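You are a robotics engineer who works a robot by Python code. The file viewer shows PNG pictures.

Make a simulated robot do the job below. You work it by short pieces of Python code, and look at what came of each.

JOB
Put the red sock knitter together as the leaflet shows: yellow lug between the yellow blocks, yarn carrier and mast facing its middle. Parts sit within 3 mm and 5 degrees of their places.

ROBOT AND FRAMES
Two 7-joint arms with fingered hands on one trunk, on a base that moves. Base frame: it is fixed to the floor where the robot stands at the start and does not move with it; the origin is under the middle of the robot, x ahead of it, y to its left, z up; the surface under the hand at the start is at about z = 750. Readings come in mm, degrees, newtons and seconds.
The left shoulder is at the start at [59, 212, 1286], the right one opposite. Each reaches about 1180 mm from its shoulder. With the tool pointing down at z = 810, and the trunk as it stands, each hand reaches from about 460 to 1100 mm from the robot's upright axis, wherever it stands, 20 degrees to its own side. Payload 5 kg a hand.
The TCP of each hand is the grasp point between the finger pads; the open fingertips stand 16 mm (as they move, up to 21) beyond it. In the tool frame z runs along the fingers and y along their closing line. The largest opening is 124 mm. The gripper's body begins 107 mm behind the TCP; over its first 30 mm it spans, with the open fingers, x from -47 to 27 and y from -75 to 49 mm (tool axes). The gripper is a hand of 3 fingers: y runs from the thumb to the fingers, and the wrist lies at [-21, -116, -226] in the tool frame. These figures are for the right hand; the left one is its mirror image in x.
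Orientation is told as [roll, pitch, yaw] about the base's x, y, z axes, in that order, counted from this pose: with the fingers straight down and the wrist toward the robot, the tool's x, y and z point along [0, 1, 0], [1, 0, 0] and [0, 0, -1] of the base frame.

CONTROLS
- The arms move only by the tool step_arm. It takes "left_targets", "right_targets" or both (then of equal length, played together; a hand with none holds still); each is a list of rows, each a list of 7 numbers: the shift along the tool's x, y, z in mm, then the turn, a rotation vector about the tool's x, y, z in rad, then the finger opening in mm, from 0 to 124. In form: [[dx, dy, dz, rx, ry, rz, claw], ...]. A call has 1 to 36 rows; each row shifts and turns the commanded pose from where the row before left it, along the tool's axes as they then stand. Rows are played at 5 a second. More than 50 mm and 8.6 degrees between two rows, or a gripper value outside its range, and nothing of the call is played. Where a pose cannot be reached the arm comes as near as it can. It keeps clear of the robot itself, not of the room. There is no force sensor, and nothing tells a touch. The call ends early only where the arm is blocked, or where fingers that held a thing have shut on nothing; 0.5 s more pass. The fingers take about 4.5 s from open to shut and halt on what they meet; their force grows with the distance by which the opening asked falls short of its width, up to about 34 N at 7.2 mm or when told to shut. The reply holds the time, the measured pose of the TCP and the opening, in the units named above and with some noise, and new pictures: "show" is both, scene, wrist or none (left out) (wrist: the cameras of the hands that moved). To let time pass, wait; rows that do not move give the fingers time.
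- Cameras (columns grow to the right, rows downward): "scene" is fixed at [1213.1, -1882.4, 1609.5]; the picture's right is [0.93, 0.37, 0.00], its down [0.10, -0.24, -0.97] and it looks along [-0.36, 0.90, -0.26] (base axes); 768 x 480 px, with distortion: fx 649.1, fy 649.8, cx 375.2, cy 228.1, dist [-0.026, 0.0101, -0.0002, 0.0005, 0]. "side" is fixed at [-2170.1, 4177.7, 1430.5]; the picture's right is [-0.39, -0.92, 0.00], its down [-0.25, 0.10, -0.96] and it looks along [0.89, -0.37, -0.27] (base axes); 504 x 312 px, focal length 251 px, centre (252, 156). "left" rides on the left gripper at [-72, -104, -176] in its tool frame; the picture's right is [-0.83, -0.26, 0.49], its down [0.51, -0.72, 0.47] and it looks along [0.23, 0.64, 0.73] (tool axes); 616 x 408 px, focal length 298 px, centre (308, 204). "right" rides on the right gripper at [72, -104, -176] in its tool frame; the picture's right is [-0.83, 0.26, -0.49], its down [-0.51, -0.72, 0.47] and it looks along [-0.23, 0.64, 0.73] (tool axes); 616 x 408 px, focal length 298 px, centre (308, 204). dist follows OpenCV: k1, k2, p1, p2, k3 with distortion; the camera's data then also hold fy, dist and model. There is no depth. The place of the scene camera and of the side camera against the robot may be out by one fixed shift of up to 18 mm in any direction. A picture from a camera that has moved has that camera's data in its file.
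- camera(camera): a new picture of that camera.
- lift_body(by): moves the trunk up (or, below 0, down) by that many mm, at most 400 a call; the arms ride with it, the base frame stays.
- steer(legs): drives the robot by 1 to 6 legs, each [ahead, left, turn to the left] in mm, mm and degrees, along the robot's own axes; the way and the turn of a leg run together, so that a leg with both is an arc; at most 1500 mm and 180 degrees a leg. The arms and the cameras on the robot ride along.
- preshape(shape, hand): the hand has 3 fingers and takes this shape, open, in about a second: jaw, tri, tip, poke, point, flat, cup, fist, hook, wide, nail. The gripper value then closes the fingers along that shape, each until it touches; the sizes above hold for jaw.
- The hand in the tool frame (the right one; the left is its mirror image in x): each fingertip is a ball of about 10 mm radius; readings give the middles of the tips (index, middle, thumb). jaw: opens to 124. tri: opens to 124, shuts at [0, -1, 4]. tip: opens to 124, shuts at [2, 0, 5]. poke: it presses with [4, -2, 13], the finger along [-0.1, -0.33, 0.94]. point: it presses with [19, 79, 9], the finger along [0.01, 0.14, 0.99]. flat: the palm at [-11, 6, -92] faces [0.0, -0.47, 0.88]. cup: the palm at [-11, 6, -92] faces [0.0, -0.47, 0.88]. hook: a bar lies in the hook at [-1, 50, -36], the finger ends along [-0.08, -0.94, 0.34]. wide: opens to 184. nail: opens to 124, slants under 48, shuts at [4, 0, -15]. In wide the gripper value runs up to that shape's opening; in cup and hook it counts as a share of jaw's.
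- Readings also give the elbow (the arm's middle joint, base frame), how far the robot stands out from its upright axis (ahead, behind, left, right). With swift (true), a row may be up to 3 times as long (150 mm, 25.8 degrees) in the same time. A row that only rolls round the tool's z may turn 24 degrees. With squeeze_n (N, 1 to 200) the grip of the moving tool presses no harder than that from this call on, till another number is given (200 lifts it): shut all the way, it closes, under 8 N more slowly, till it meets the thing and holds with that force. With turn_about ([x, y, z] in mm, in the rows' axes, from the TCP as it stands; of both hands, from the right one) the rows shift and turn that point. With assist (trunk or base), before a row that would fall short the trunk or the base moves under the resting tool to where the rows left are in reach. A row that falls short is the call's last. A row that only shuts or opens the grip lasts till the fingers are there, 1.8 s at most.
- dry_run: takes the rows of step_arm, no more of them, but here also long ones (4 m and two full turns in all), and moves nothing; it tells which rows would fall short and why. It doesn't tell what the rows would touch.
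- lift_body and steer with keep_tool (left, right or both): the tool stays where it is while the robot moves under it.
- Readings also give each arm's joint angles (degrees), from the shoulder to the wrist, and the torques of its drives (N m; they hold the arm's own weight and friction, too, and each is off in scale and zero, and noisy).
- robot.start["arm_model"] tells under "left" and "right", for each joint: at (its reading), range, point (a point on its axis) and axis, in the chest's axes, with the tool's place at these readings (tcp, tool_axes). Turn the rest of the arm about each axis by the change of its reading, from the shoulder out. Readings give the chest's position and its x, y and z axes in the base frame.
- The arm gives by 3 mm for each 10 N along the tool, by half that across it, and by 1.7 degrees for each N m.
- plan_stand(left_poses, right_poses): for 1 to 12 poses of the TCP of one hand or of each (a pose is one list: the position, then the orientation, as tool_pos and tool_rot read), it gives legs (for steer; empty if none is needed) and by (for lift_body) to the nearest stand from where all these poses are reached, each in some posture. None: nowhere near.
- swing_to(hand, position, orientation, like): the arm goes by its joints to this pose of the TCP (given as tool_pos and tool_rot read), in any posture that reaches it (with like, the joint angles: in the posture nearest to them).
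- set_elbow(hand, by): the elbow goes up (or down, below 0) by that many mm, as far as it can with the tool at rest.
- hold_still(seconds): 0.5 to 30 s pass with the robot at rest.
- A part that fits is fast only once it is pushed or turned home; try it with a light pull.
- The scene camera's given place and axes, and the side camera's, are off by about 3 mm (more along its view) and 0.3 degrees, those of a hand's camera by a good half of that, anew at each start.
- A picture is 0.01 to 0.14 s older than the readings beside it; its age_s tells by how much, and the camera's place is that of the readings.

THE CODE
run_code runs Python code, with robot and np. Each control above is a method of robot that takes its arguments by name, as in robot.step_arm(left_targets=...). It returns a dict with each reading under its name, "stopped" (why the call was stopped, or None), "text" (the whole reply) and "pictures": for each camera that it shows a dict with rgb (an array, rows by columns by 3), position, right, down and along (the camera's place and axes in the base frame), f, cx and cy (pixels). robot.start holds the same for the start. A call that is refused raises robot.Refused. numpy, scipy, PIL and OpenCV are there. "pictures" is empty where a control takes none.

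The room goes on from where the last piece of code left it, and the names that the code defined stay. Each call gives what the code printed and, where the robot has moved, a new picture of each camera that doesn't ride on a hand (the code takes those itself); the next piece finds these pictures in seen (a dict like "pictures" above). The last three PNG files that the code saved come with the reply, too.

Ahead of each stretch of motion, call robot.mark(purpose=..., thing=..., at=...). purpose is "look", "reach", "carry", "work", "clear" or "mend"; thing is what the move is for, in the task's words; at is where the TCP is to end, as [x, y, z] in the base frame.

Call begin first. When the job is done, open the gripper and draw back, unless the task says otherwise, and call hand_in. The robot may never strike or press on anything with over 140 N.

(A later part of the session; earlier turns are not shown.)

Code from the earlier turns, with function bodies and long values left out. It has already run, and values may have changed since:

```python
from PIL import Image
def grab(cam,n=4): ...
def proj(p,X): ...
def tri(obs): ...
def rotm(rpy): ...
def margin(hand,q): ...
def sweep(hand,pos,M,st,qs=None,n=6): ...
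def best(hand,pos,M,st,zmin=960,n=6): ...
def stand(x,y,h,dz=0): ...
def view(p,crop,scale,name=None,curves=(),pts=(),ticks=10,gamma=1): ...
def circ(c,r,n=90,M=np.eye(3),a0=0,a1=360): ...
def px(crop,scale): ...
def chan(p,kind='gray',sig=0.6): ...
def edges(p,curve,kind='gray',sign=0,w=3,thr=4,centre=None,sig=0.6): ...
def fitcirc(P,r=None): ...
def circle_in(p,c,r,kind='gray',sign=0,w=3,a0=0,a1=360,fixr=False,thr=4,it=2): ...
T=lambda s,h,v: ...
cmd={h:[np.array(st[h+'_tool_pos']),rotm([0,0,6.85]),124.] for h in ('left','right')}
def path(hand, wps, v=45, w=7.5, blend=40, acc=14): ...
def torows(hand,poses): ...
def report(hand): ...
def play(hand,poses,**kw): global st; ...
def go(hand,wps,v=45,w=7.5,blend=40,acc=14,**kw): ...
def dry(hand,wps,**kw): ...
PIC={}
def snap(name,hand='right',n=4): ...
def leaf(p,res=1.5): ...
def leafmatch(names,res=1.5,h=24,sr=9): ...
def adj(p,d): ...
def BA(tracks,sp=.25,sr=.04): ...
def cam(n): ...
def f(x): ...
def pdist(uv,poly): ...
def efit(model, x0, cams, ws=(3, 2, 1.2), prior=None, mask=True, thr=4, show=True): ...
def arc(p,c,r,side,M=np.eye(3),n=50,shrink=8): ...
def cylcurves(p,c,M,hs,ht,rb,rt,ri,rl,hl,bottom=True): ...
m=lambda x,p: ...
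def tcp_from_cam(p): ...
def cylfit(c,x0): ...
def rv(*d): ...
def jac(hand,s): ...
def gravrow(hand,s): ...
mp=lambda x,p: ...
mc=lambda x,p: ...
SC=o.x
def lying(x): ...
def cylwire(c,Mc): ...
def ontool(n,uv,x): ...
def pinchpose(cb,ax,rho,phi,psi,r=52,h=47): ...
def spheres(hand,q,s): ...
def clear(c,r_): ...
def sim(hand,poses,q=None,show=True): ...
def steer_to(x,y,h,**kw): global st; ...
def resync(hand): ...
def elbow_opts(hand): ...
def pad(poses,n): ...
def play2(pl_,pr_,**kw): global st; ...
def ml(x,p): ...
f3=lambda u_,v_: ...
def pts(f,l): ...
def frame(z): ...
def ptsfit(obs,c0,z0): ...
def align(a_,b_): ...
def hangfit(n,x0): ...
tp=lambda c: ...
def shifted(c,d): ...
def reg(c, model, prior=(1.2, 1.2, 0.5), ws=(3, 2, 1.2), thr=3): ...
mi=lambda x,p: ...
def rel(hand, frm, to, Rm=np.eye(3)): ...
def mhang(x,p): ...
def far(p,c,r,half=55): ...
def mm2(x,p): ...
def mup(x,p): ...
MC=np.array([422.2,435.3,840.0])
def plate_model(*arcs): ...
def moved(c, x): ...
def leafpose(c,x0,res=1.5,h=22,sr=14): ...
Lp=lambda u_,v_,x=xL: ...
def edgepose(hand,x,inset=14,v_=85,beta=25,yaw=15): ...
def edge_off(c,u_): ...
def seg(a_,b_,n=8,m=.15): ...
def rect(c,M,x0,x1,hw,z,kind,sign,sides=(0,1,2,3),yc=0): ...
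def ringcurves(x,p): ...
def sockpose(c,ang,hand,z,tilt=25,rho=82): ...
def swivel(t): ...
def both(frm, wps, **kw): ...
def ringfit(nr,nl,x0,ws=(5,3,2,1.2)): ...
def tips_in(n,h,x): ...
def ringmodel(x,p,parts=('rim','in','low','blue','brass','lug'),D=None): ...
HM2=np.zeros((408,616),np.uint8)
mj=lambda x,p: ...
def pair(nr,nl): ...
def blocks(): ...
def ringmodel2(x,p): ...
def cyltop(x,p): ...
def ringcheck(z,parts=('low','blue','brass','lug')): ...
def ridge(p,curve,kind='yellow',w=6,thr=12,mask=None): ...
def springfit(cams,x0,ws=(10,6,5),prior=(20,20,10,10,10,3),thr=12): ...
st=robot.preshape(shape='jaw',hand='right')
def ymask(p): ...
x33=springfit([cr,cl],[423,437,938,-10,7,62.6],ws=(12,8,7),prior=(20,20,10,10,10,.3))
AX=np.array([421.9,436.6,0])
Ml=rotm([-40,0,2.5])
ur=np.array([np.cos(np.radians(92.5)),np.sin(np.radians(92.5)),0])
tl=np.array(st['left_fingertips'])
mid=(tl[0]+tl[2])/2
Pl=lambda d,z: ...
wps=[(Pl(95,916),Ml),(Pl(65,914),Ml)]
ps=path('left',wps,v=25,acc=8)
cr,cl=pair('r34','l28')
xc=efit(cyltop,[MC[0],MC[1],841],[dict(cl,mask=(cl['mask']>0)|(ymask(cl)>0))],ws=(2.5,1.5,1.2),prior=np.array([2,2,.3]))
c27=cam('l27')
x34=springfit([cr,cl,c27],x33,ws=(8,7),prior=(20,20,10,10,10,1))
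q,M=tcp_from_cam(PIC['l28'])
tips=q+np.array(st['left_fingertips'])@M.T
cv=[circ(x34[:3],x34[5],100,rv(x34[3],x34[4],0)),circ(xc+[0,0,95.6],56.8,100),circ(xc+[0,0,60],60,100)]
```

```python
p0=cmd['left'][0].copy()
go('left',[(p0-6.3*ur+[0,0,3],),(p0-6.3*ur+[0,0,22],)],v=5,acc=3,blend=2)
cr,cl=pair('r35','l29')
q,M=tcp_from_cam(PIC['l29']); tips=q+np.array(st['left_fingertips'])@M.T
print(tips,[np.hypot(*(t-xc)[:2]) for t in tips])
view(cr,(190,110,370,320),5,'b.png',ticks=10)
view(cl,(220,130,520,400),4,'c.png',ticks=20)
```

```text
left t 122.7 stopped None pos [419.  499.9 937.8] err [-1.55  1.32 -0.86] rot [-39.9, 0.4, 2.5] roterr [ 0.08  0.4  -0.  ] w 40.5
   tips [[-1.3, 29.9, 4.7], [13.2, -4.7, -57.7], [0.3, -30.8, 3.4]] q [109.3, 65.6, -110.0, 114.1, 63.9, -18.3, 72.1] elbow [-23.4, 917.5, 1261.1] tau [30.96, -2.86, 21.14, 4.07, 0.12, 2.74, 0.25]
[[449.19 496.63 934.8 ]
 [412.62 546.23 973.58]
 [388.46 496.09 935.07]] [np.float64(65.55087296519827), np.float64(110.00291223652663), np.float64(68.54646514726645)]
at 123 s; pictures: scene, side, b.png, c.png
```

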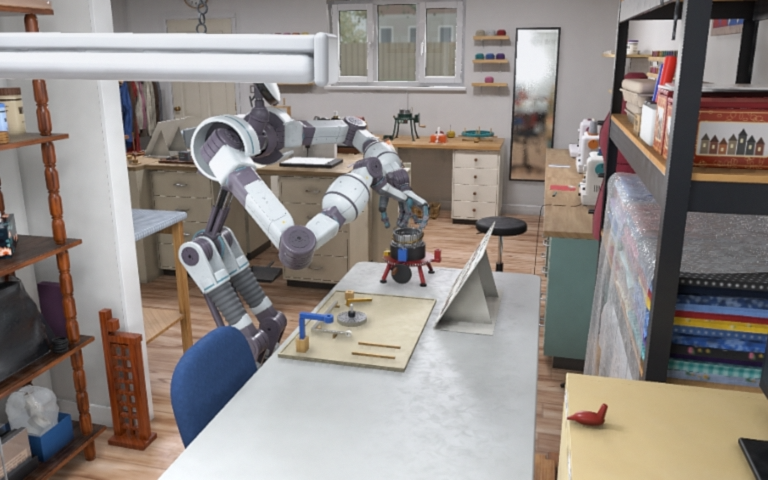

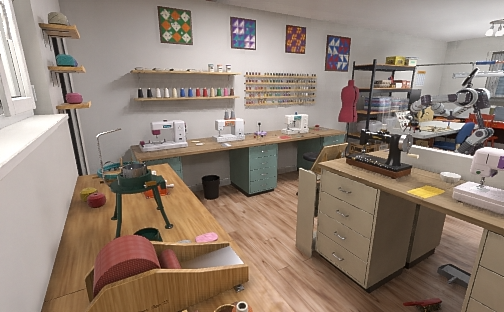

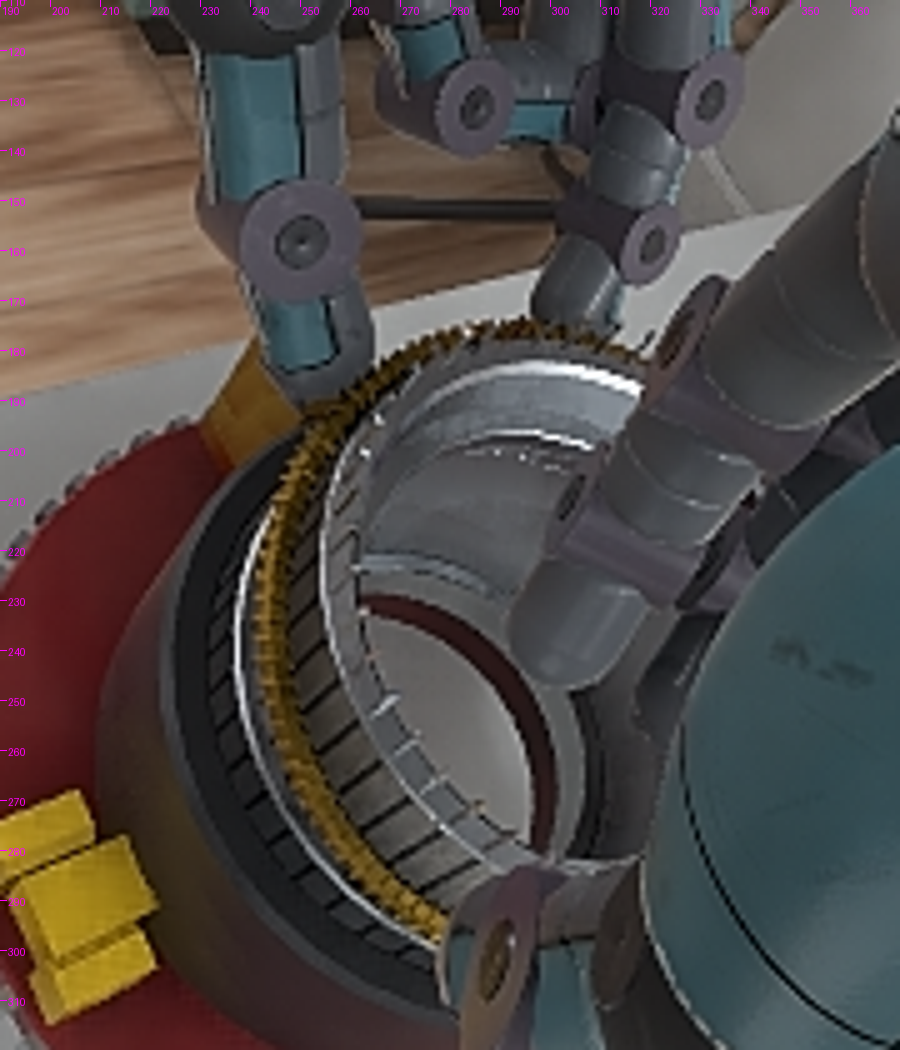

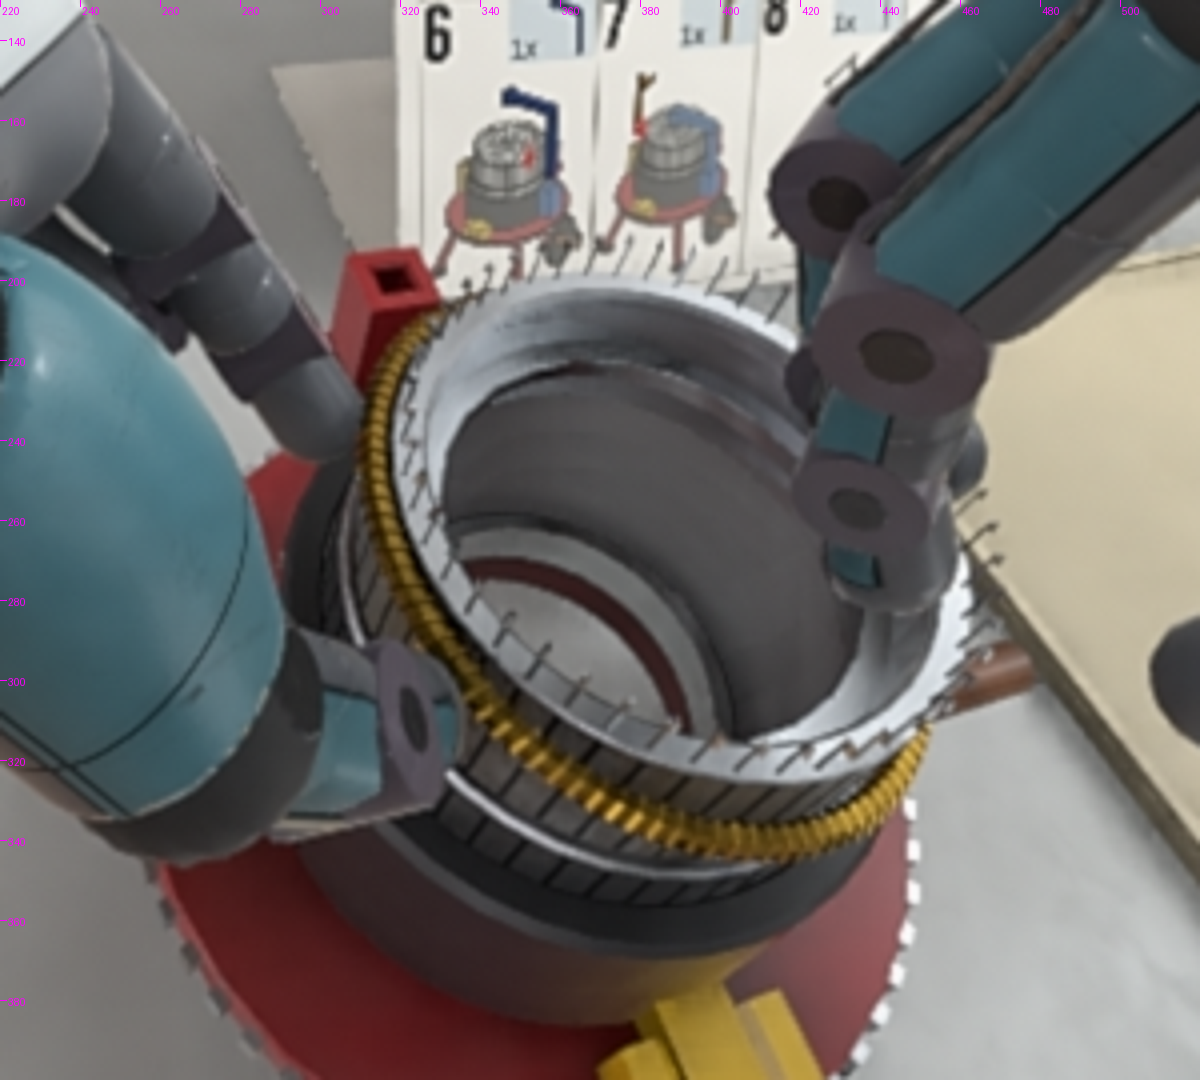

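```python
p0=cmd['left'][0].copy()
go('left',[(p0+0.7*ur+[0,0,-18],),(p0+16*ur+[0,0,-19],)],v=7,acc=3,blend=3)
cr,cl=pair('r36','l30')
view(cr,(190,110,370,320),5,'b.png',ticks=10)
view(cl,(220,130,520,400),4,'c.png',ticks=20)
```

```text
left t 124.7 stopped None pos [419.6 515.4 920. ] err [-0.25  0.83  0.34] rot [-39.9, 0.2, 2.5] roterr [ 0.09  0.2  -0.  ] w 39.4
   tips [[-1.3, 29.9, 4.7], [12.7, -4.2, -57.3], [-1.0, -30.2, 3.1]] q [108.7, 66.0, -111.4, 112.4, 66.3, -15.8, 68.3] elbow [-29.1, 920.1, 1255.3] tau [29.71, -0.6, 19.82, 2.53, 0.03, 1.89, 0.11]
at 125 s; pictures: scene, side, b.png, c.png
```

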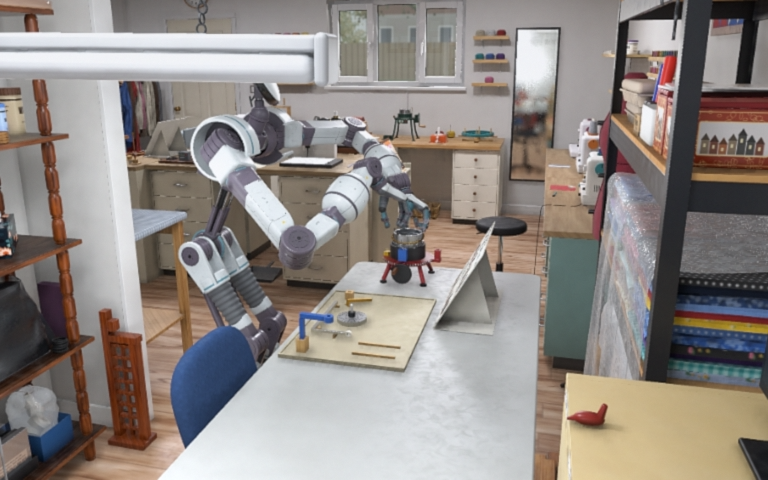

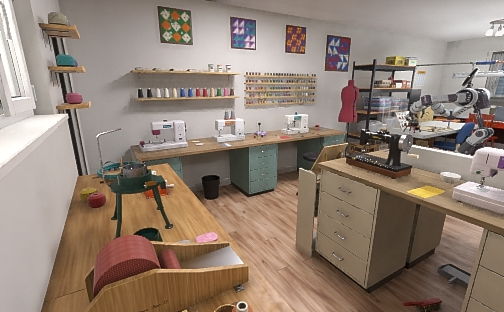

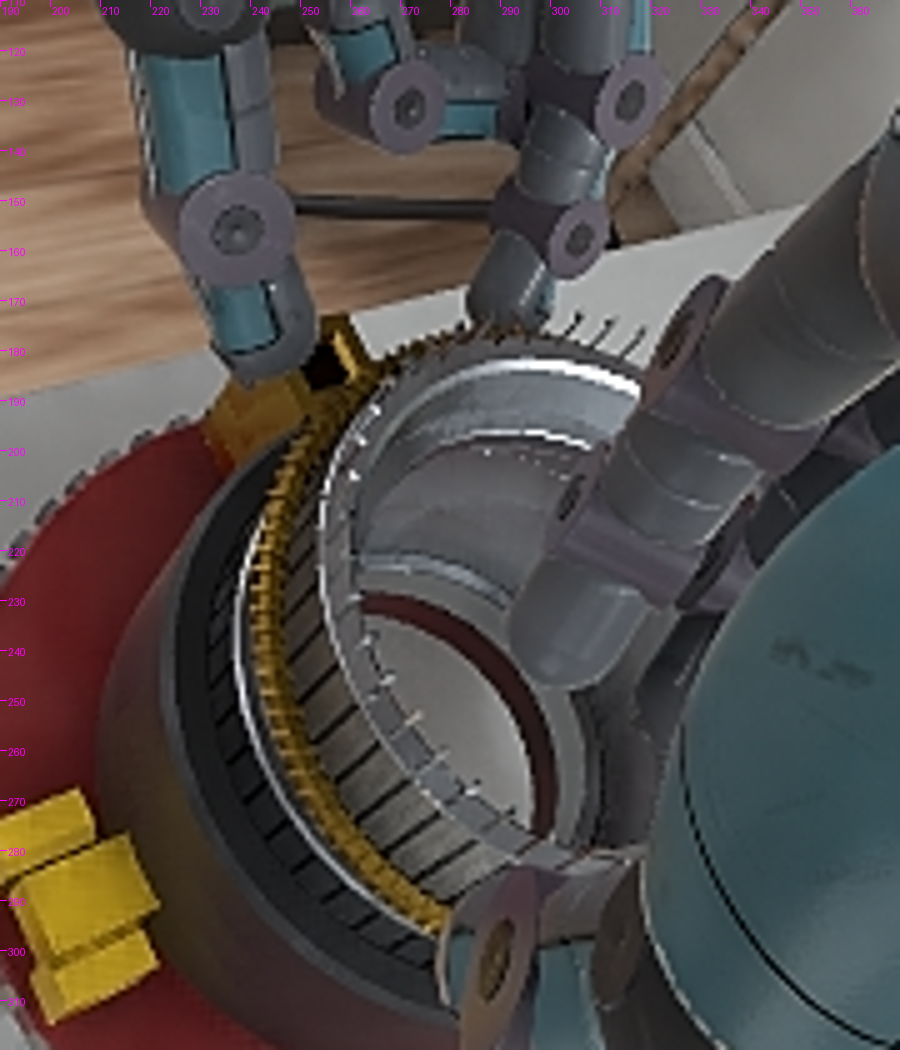

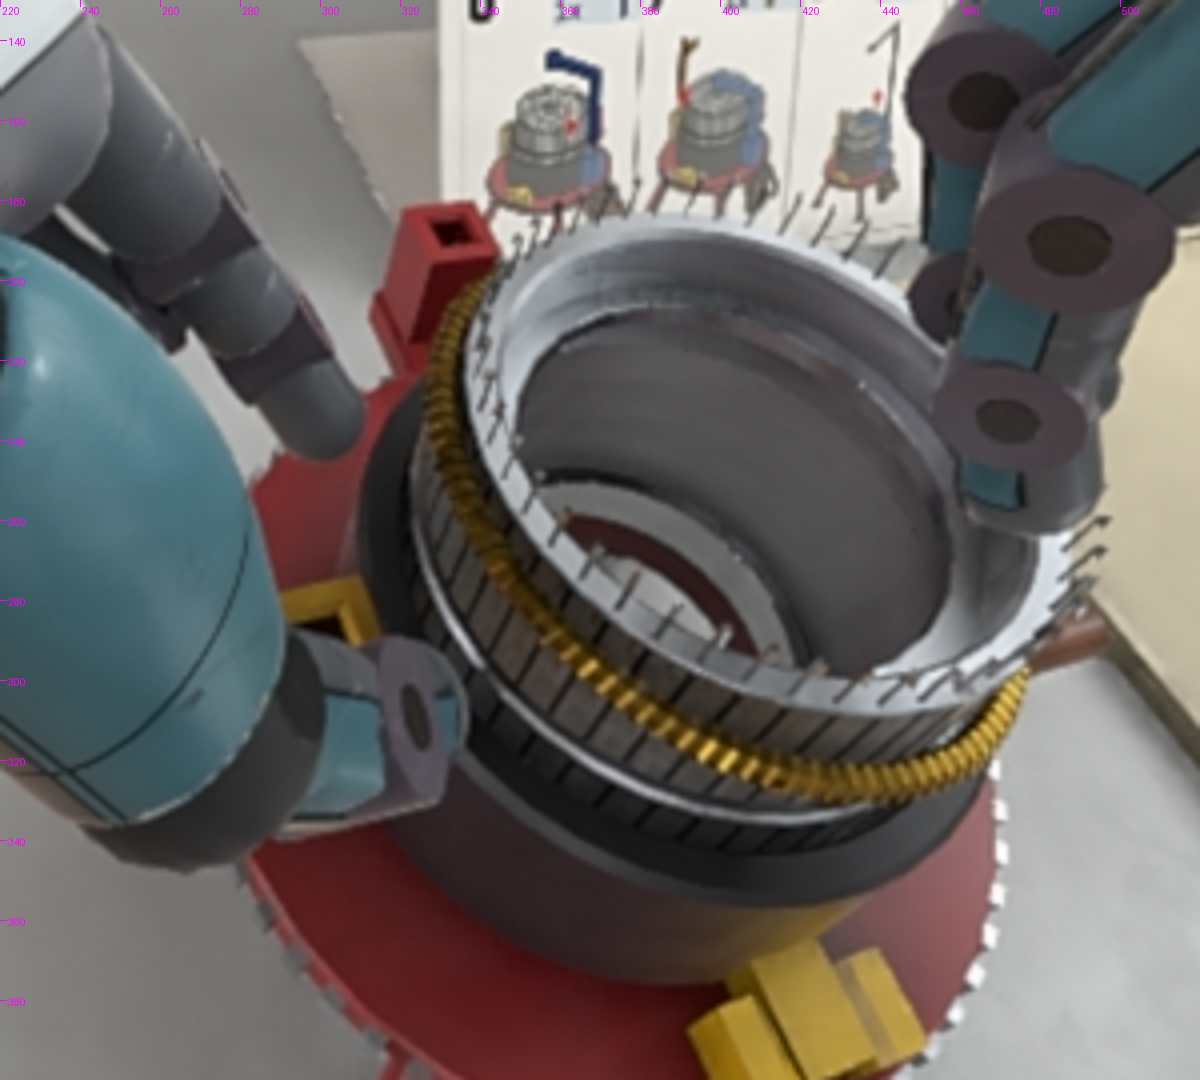

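```python
cl['mask']=cl['mask'].copy(); cl['mask'][100:200,:]=1; cl['mask'][100:296,420:]=1
cr['mask']=cr['mask'].copy(); cr['mask'][:200,:]=1
x36=springfit([cr,cl],[422,437,918,9,-5,61.3],ws=(12,8,7),prior=(3,3,10,10,10,.3))
n33=rv(x36[3],x36[4],0)@[0,0,1]; print('tilt',np.degrees(np.arccos(n33[2])),'low dir',np.degrees(np.arctan2(n33[1],n33[0])))
C=circ(x36[:3],x36[5],25,rv(x36[3],x36[4],0))
cl0=cam('l30')
xc=efit(cyltop,[MC[0],MC[1],841],[dict(cl0,mask=(HM2[:,::-1]>0)|(ymask(cl)>0))],ws=(2,1.5,1.2),prior=np.array([2,2,.3]))
for c in C: d=c-xc; print(round(np.degrees(np.arctan2(d[1],d[0]))),round(np.hypot(d[0],d[1]),1),round(c[2],1))
cv=[circ(x36[:3],x36[5],100,rv(x36[3],x36[4],0))]
view(cr,(190,110,370,320),5,'b.png',ticks=10,curves=cv)
view(cl,(220,130,520,400),4,'c.png',ticks=20,curves=cv)
sc=adj(grab('scene',10),SC); view(sc,(370,200,450,270),12,'a.png')
q,M=tcp_from_cam(PIC['l30']); tips=q+np.array(st['left_fingertips'])@M.T
print(tips,[np.hypot(*(t-xc)[:2]) for t in tips])
```

```text
spring [422.2  434.42 920.38   7.8   -2.63  61.74] [(30, 0.15, 4.6), (60, 0.24, 4.4)]
tilt 8.227053301227055 low dir -108.620116956837
fit [421.42 435.88 840.04] +- [0.08 0.1  0.14]
    [(51, 0.05, 0.22), (27, 0.24, 0.33)]
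-2 62.5 923.2
13 62.0 925.2
27 61.4 926.9
41 60.8 928.2
56 60.3 929.0
71 60.0 929.2
86 59.7 928.9
101 59.7 928.1
115 59.8 926.8
130 59.9 925.0
145 60.2 923.0
159 60.5 920.8
174 60.8 918.6
-172 61.0 916.5
-157 61.3 914.7
-143 61.6 913.2
-128 61.8 912.1
-114 62.1 911.6
-100 62.4 911.6
-86 62.7 912.2
-71 63.0 913.3
-57 63.1 914.8
-43 63.2 916.7
-30 63.1 918.8
-16 62.9 921.0
-2 62.5 923.2
[[447.36 511.66 915.89]
 [411.36 560.72 954.61]
 [387.27 510.4  917.22]] [np.float64(80.09592283585592), np.float64(125.25083383607716), np.float64(81.97235475509959)]
at 125 s; pictures: b.png, c.png, a.png
```

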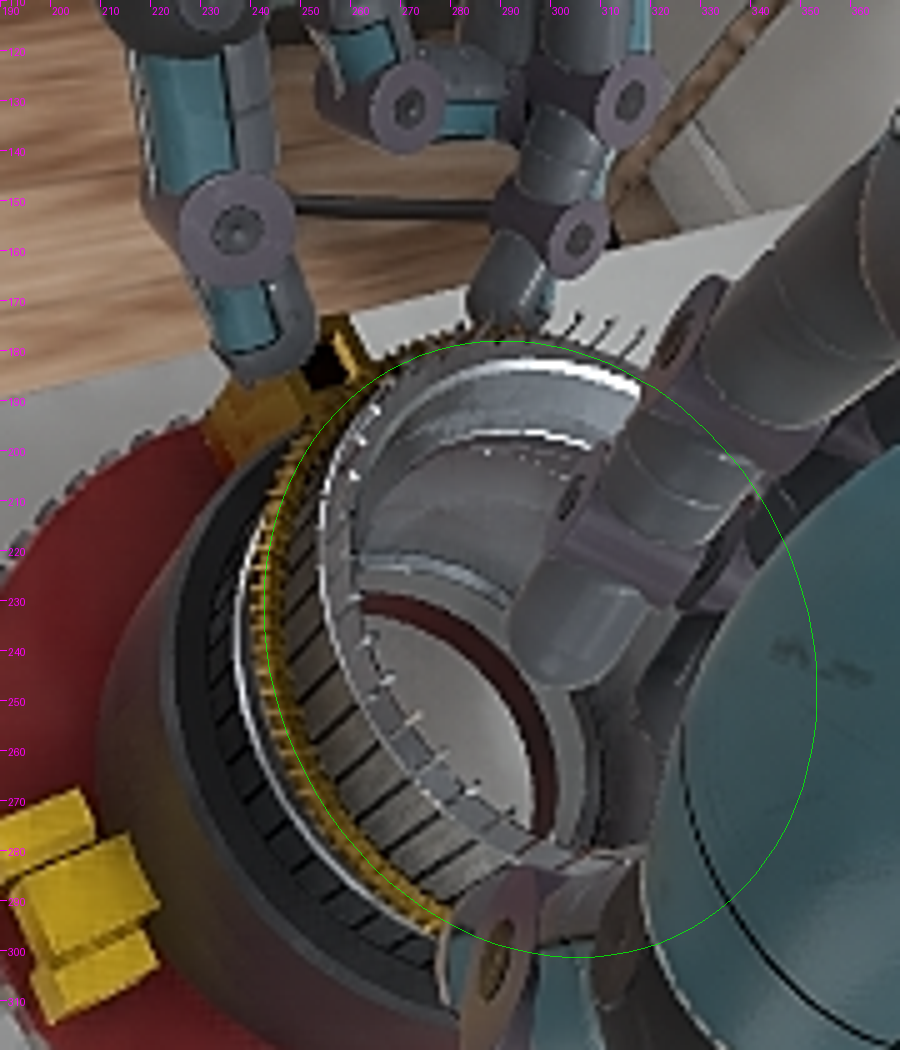

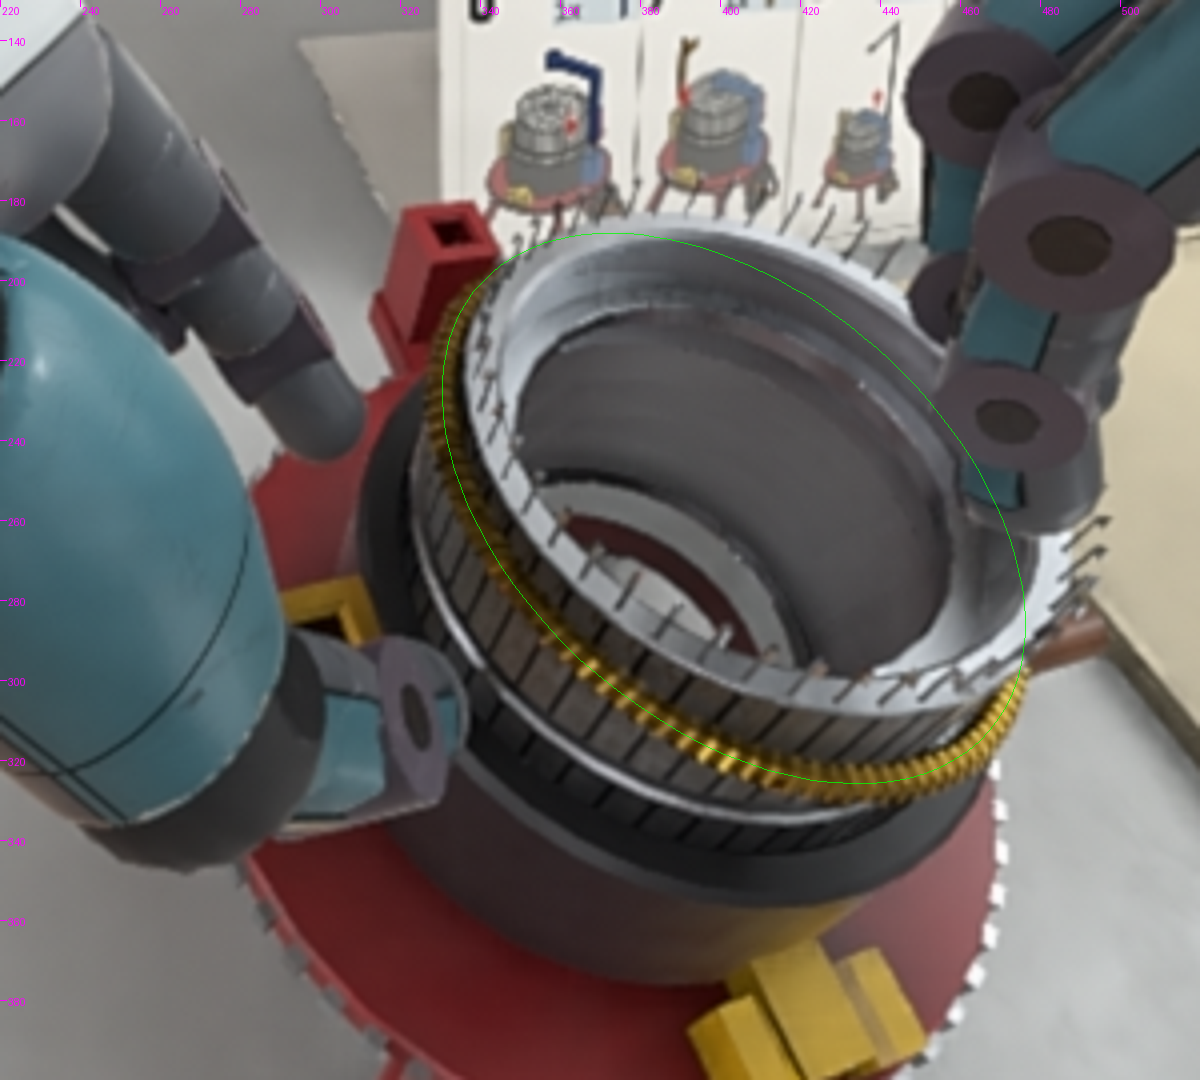

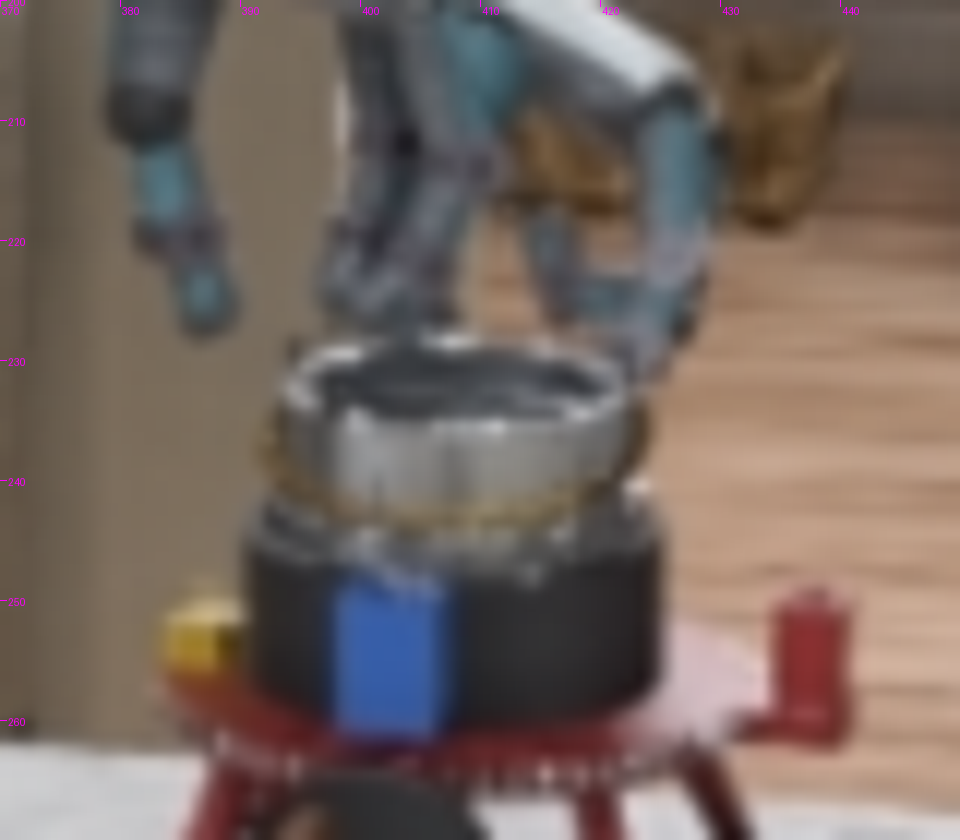

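```python
p0=cmd['left'][0].copy(); din=-14.0*ur+[0.5,0,0]
robot.mark(purpose='work',thing='spring ring',at=[float(v) for v in (p0+din).round()])
go('left',[(p0-3*ur+[0,0,24],),(p0+din+[0,0,30],),(p0+din+[0,0,-0.5],)],v=8,acc=4,blend=4)
cr,cl=pair('r37','l31')
q,M=tcp_from_cam(PIC['l31']); tips=q+np.array(st['left_fingertips'])@M.T
print(tips,[np.hypot(*(t-xc)[:2]) for t in tips])
view(cr,(190,110,370,320),5,'b.png',ticks=10)
view(cl,(220,130,520,400),4,'c.png',ticks=20)
sc=adj(grab('scene',10),SC); view(sc,(370,200,450,270),12,'a.png')
```

```text
left t 127.0 stopped None pos [419.7 500.9 919.8] err [-1.26  0.32  0.64] rot [-39.9, 0.2, 2.5] roterr [ 0.09  0.2  -0.  ] w 39.4
   tips [[-1.3, 29.9, 4.7], [12.7, -4.2, -57.3], [-1.0, -30.2, 3.1]] q [107.1, 65.0, -109.7, 112.9, 61.5, -16.9, 73.2] elbow [-21.0, 913.0, 1251.3] tau [28.39, -0.05, 19.25, 2.82, 0.04, 1.59, 0.08]
[[450.36 497.75 917.05]
 [414.29 546.89 955.62]
 [390.26 496.55 918.2 ]] [np.float64(68.31012256974495), np.float64(111.2427461901576), np.float64(68.20401834533043)]
at 127 s; pictures: scene, side, b.png, c.png, a.png
```

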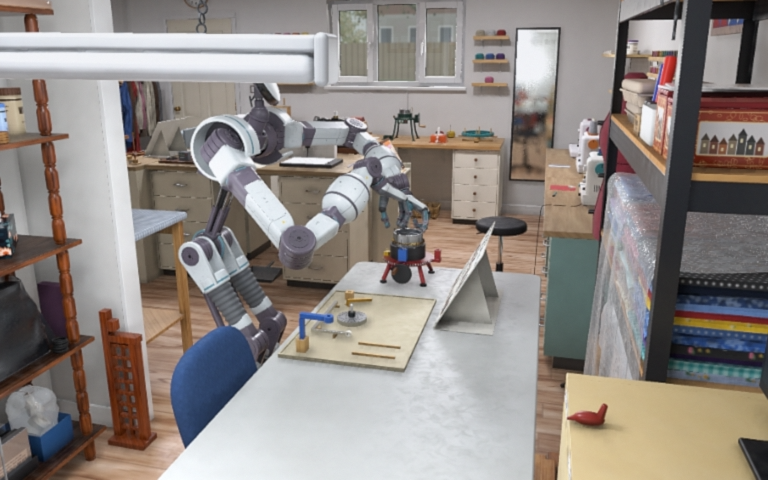

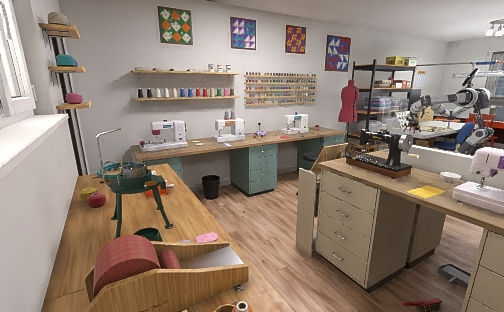

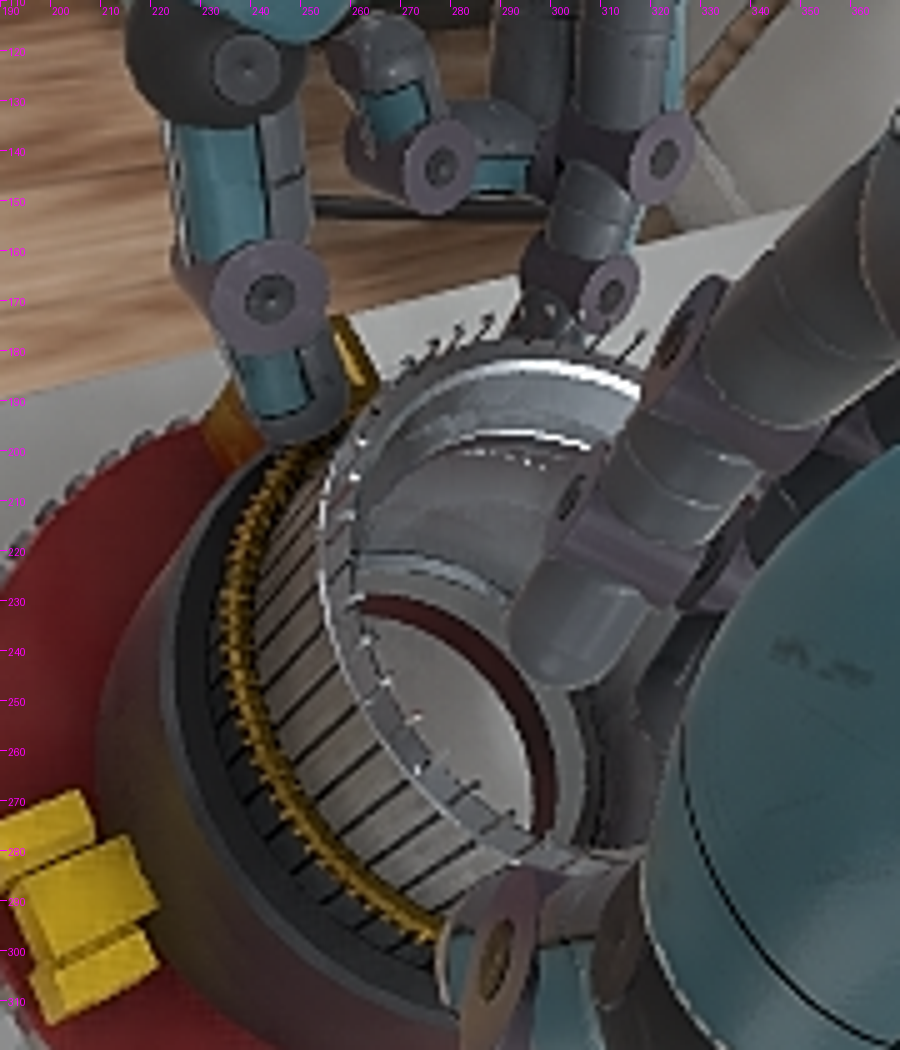

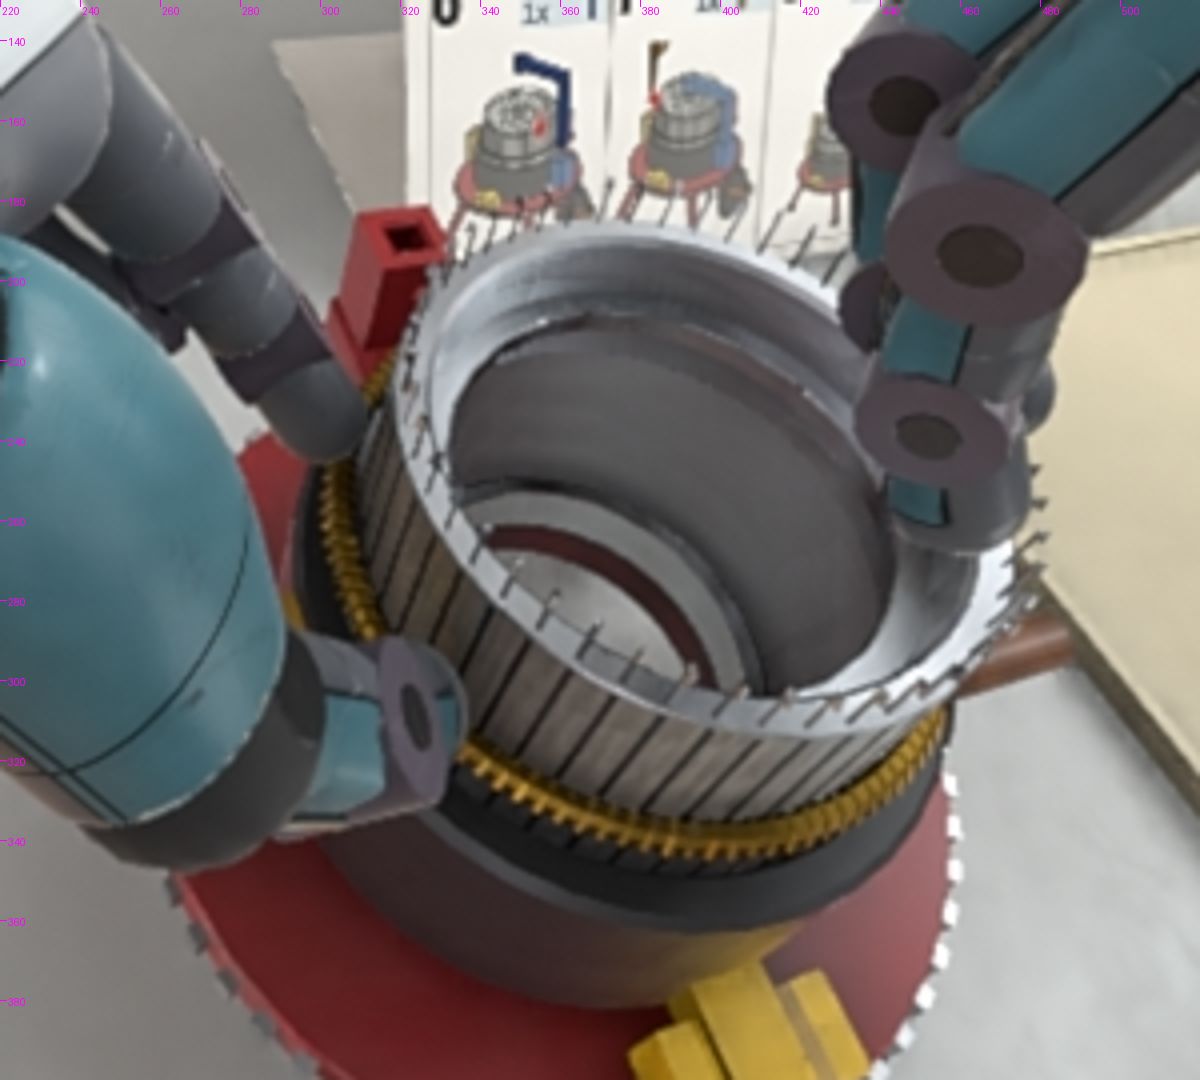

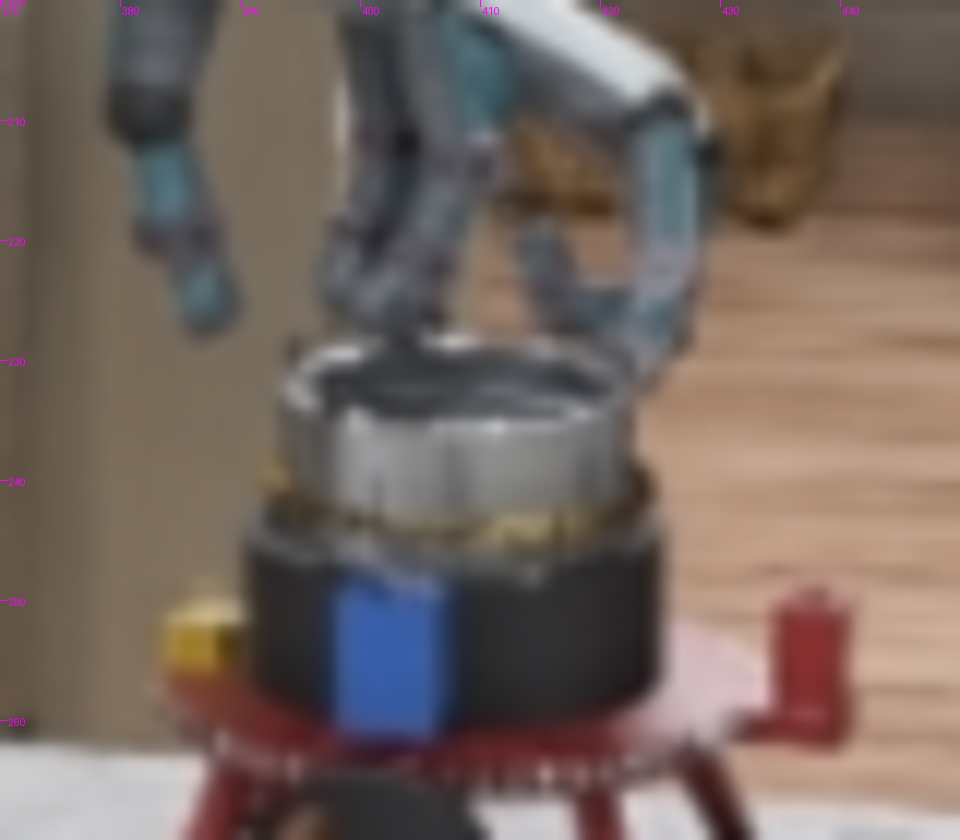

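```python
cl['mask']=cl['mask'].copy(); cl['mask'][100:245,:]=1; cl['mask'][100:306,400:]=1; cl['mask'][286:330,290:338]=1
cr['mask']=cr['mask'].copy(); cr['mask'][:200,:]=1
x37=springfit([cr,cl],[422,436,903,0,0,61.5],ws=(8,7),prior=(3,3,10,10,10,.3))
print(list(PIC))
ims=[]
for n in PIC:
    c=cam(n); X=np.array([398.2,-60,785]); d=(X-c['position'])@c['along']
    if d>0:
        u=proj(c,X)
        if 20<u[0]<596 and 20<u[1]<388 and not (HM2 if PIC[n]['hand']=='right' else HM2[:,::-1])[int(u[1]),int(u[0])]: print(n,u,round(d),c['position'])
```

```text
spring [423.62 436.88 902.99   2.56   0.66  61.9 ] [(35, 0.26, 4.0), (41, 0.51, 4.7)]
['r1', 'r0', 'r2', 'l0', 'l1', 'r3', 'r4', 'r5', 'r6', 'l2', 'r7', 'l3', 'r8', 'l4', 'l5', 'r9', 'l6', 'r10', 'l7', 'l8', 'r11', 'l9', 'r12', 'l10', 'r13', 'l11', 'r14', 'l12', 'r15', 'l13', 'r16', 'l14', 'r17', 'r18', 'l15', 'r19', 'r20', 'l16', 'r21', 'l17', 'r22', 'l18', 'r23', 'l19', 'r24', 'l20', 'r25', 'l21', 'r26', 'l22', 'r27', 'l23', 'r28', 'r29', 'r30', 'l24', 'r31', 'l25', 'r32', 'l26', 'r33', 'l27', 'r34', 'l28', 'r35', 'l29', 'r36', 'l30', 'r37', 'l31']
r2 [ 89.28 318.93] 280 [ 418.27 -125.97 1141.6 ]
r3 [ 62.17 256.34] 196 [ 430.32 -146.11 1024.24]
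r4 [ 62.78 255.04] 201 [ 432.34 -144.5  1030.62]
r5 [ 63.26 266.24] 219 [ 433.86 -148.66 1056.27]
l2 [449.96 225.6 ] 644 [579.42 622.58 892.04]
l3 [455.44 192.13] 512 [593.52 475.18 835.26]
l4 [459.35 198.88] 506 [590.71 471.48 833.1 ]
l5 [465.93 205.27] 505 [587.81 474.88 856.77]
l8 [351.26  56.3 ] 543 [ 414.04  447.93 1125.39]
l9 [348.77  38.66] 521 [ 415.09  443.4  1110.27]
l10 [349.76  28.88] 505 [ 420.56  440.42 1097.45]
l11 [375.25  73.05] 606 [ 480.05  464.71 1203.15]
at 127 s; pictures: none, as the robot has not moved
```

```python
view(cam('r3'),(0,160,170,350),6,'a.png')
view(cam('r2'),(0,240,170,408),6,'b.png')
a=view(cam('l3'),(415,160,495,225),10); b=view(cam('l10'),(310,0,390,65),10)
im=Image.new('RGB',(1600,650)); im.paste(a,(0,0)); im.paste(b,(800,0)); im.save('c.png')
```

```text
at 127 s; pictures: a.png, b.png, c.png
```

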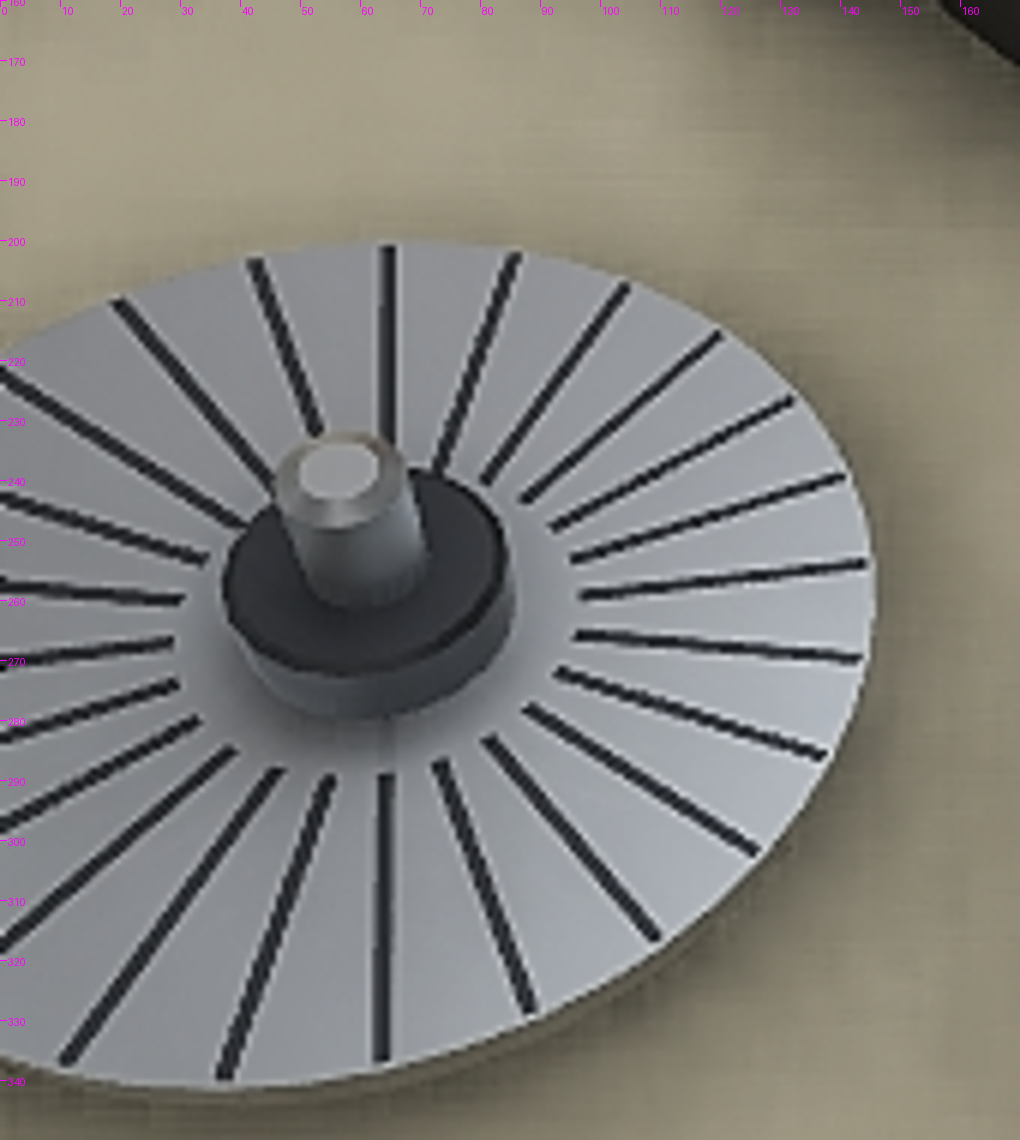

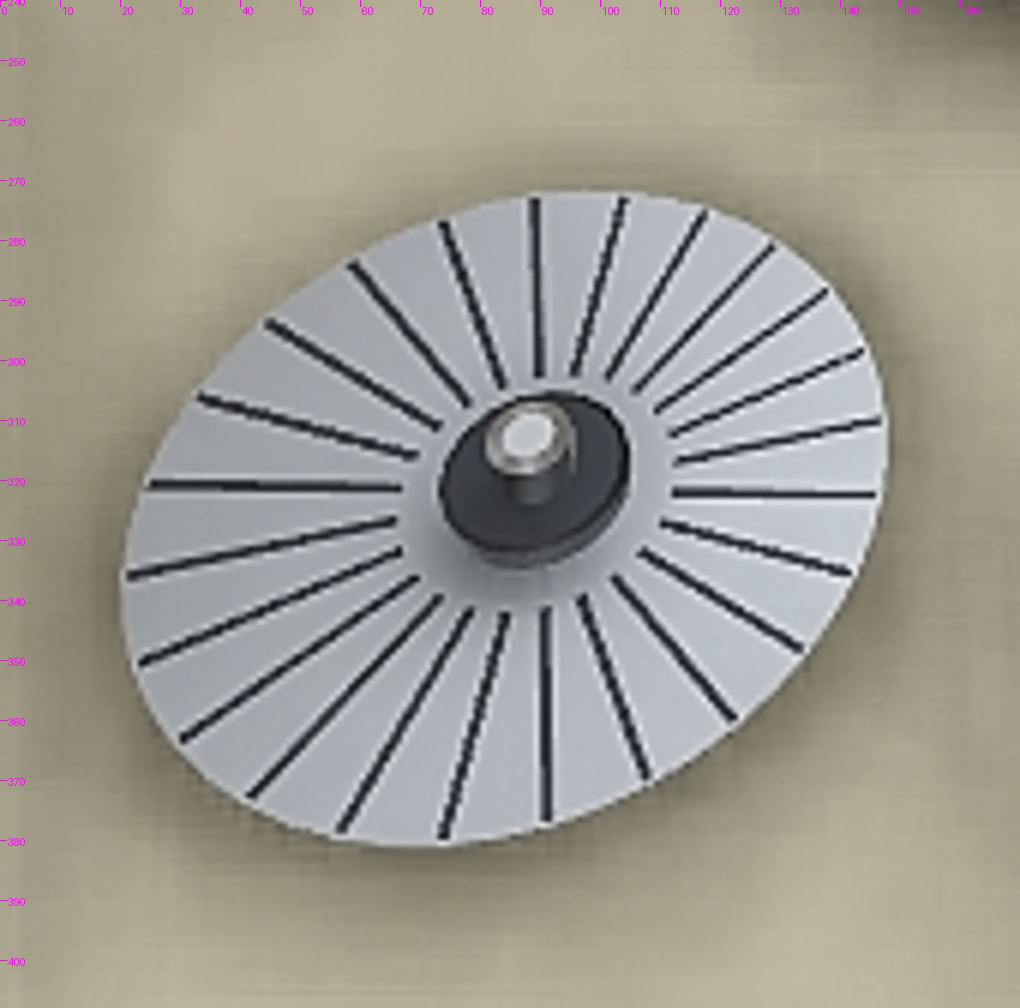

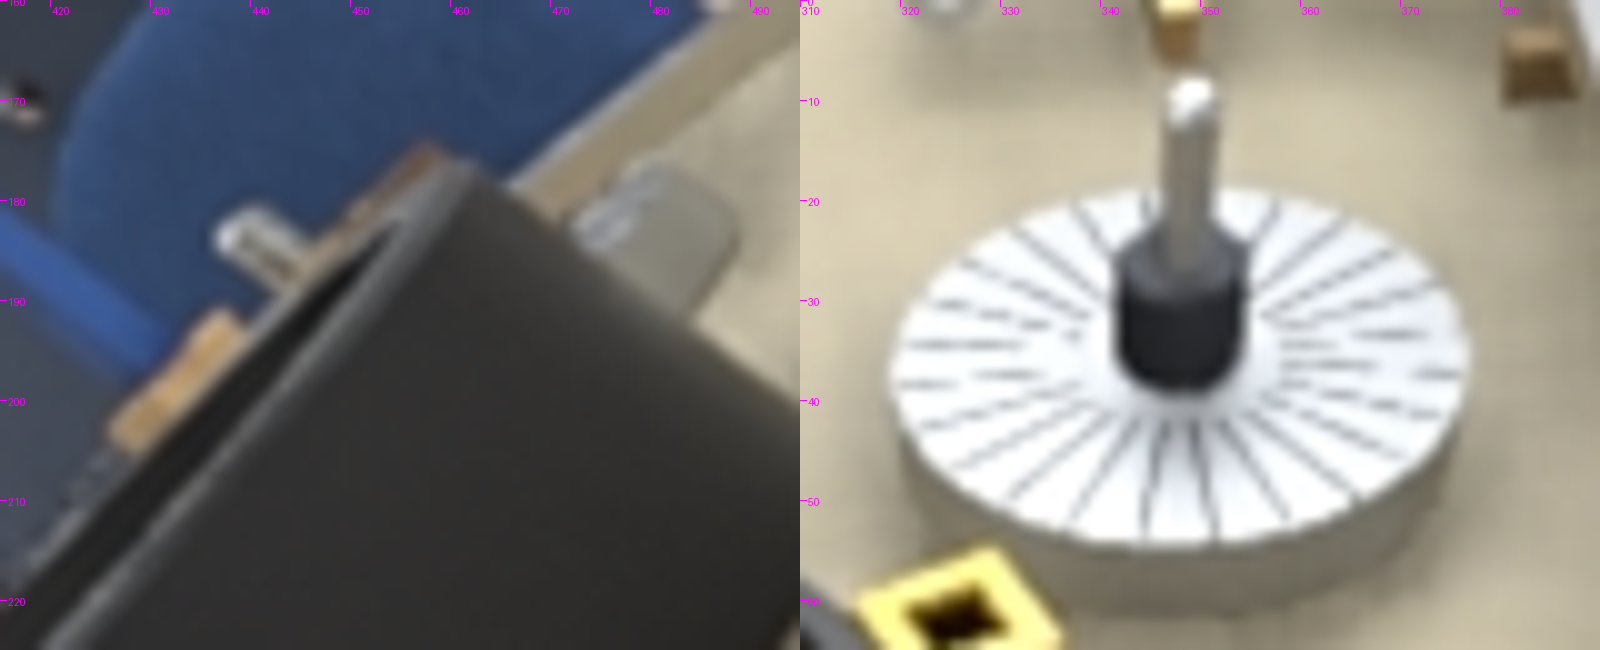

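```python
cs=[cam(n) for n in ('r2','r3','r5','l10','l9')]
for c in cs: c['mask']=np.zeros((408,616),np.uint8)
def discm(x,p): 
    c=np.array(x[:3]); return [(circ(c,x[3],100),'yellow',1,c)]
xd=efit(discm,[398.2,-60,772,49],cs,ws=(5,3,1.5))
def hubm(x,p):
    c=np.array(x[:3]); return [(far(p,c,x[3],85),'gray',1,c)] if p['hand']=='right' else [(arc(p,c,x[3],'near',n=20,shrink=30),'gray',-1,c)]
xh=efit(hubm,[398.2,-60,788,11],cs,ws=(3,2,1.5))
print(tri([cam('r3'),cam('r2'),cam('l10')],[(56.3,238.5),(87.7,312),(349,9)]))
def dialwire(c,M=np.eye(3)):
    c=np.array(c,float); return [circ(c+h*M[:,2],r_,60,M) for h,r_ in [(0,xd[3]),(-14,xd[3]),(0,11),(16,11),(42,4.5),(16,4.5)]]
view(cam('l10'),(310,0,390,65),12,'a.png',curves=dialwire(xd[:3])); view(cam('r3'),(0,160,170,350),5,'b.png',curves=dialwire(xd[:3]))
```

```text
fit [398.2 -60.  772.   49. ] +- [0.   0.   0.01 0.  ]
    [(101, -0.6, 0.6)]
    [(72, -0.8, 0.8)]
    [(68, -0.45, 0.45)]
    [(76, 0.0, 0.6)]
    [(99, -0.5, 0.5)]
fit [398.47 -60.81 790.47  11.83] +- [0.03 0.07 0.06 0.05]
    [(41, -0.09, 0.19)]
    [(28, 0.05, 0.08)]
    [(31, 0.04, 0.19)]
    [(18, -0.47, 0.65)]
    [(19, 0.22, 0.22)]
Traceback (most recent call last):
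  File "code85", line 9, in <module>
    print(tri([cam('r3'),cam('r2'),cam('l10')],[(56.3,238.5),(87.7,312),(349,9)]))
          ~~~^^^^^^^^^^^^^^^^^^^^^^^^^^^^^^^^^^^^^^^^^^^^^^^^^^^^^^^^^^^^^^^^^^^^
TypeError: tri() takes 1 positional argument but 2 were given
at 127 s; pictures: none, as the robot has not moved
```

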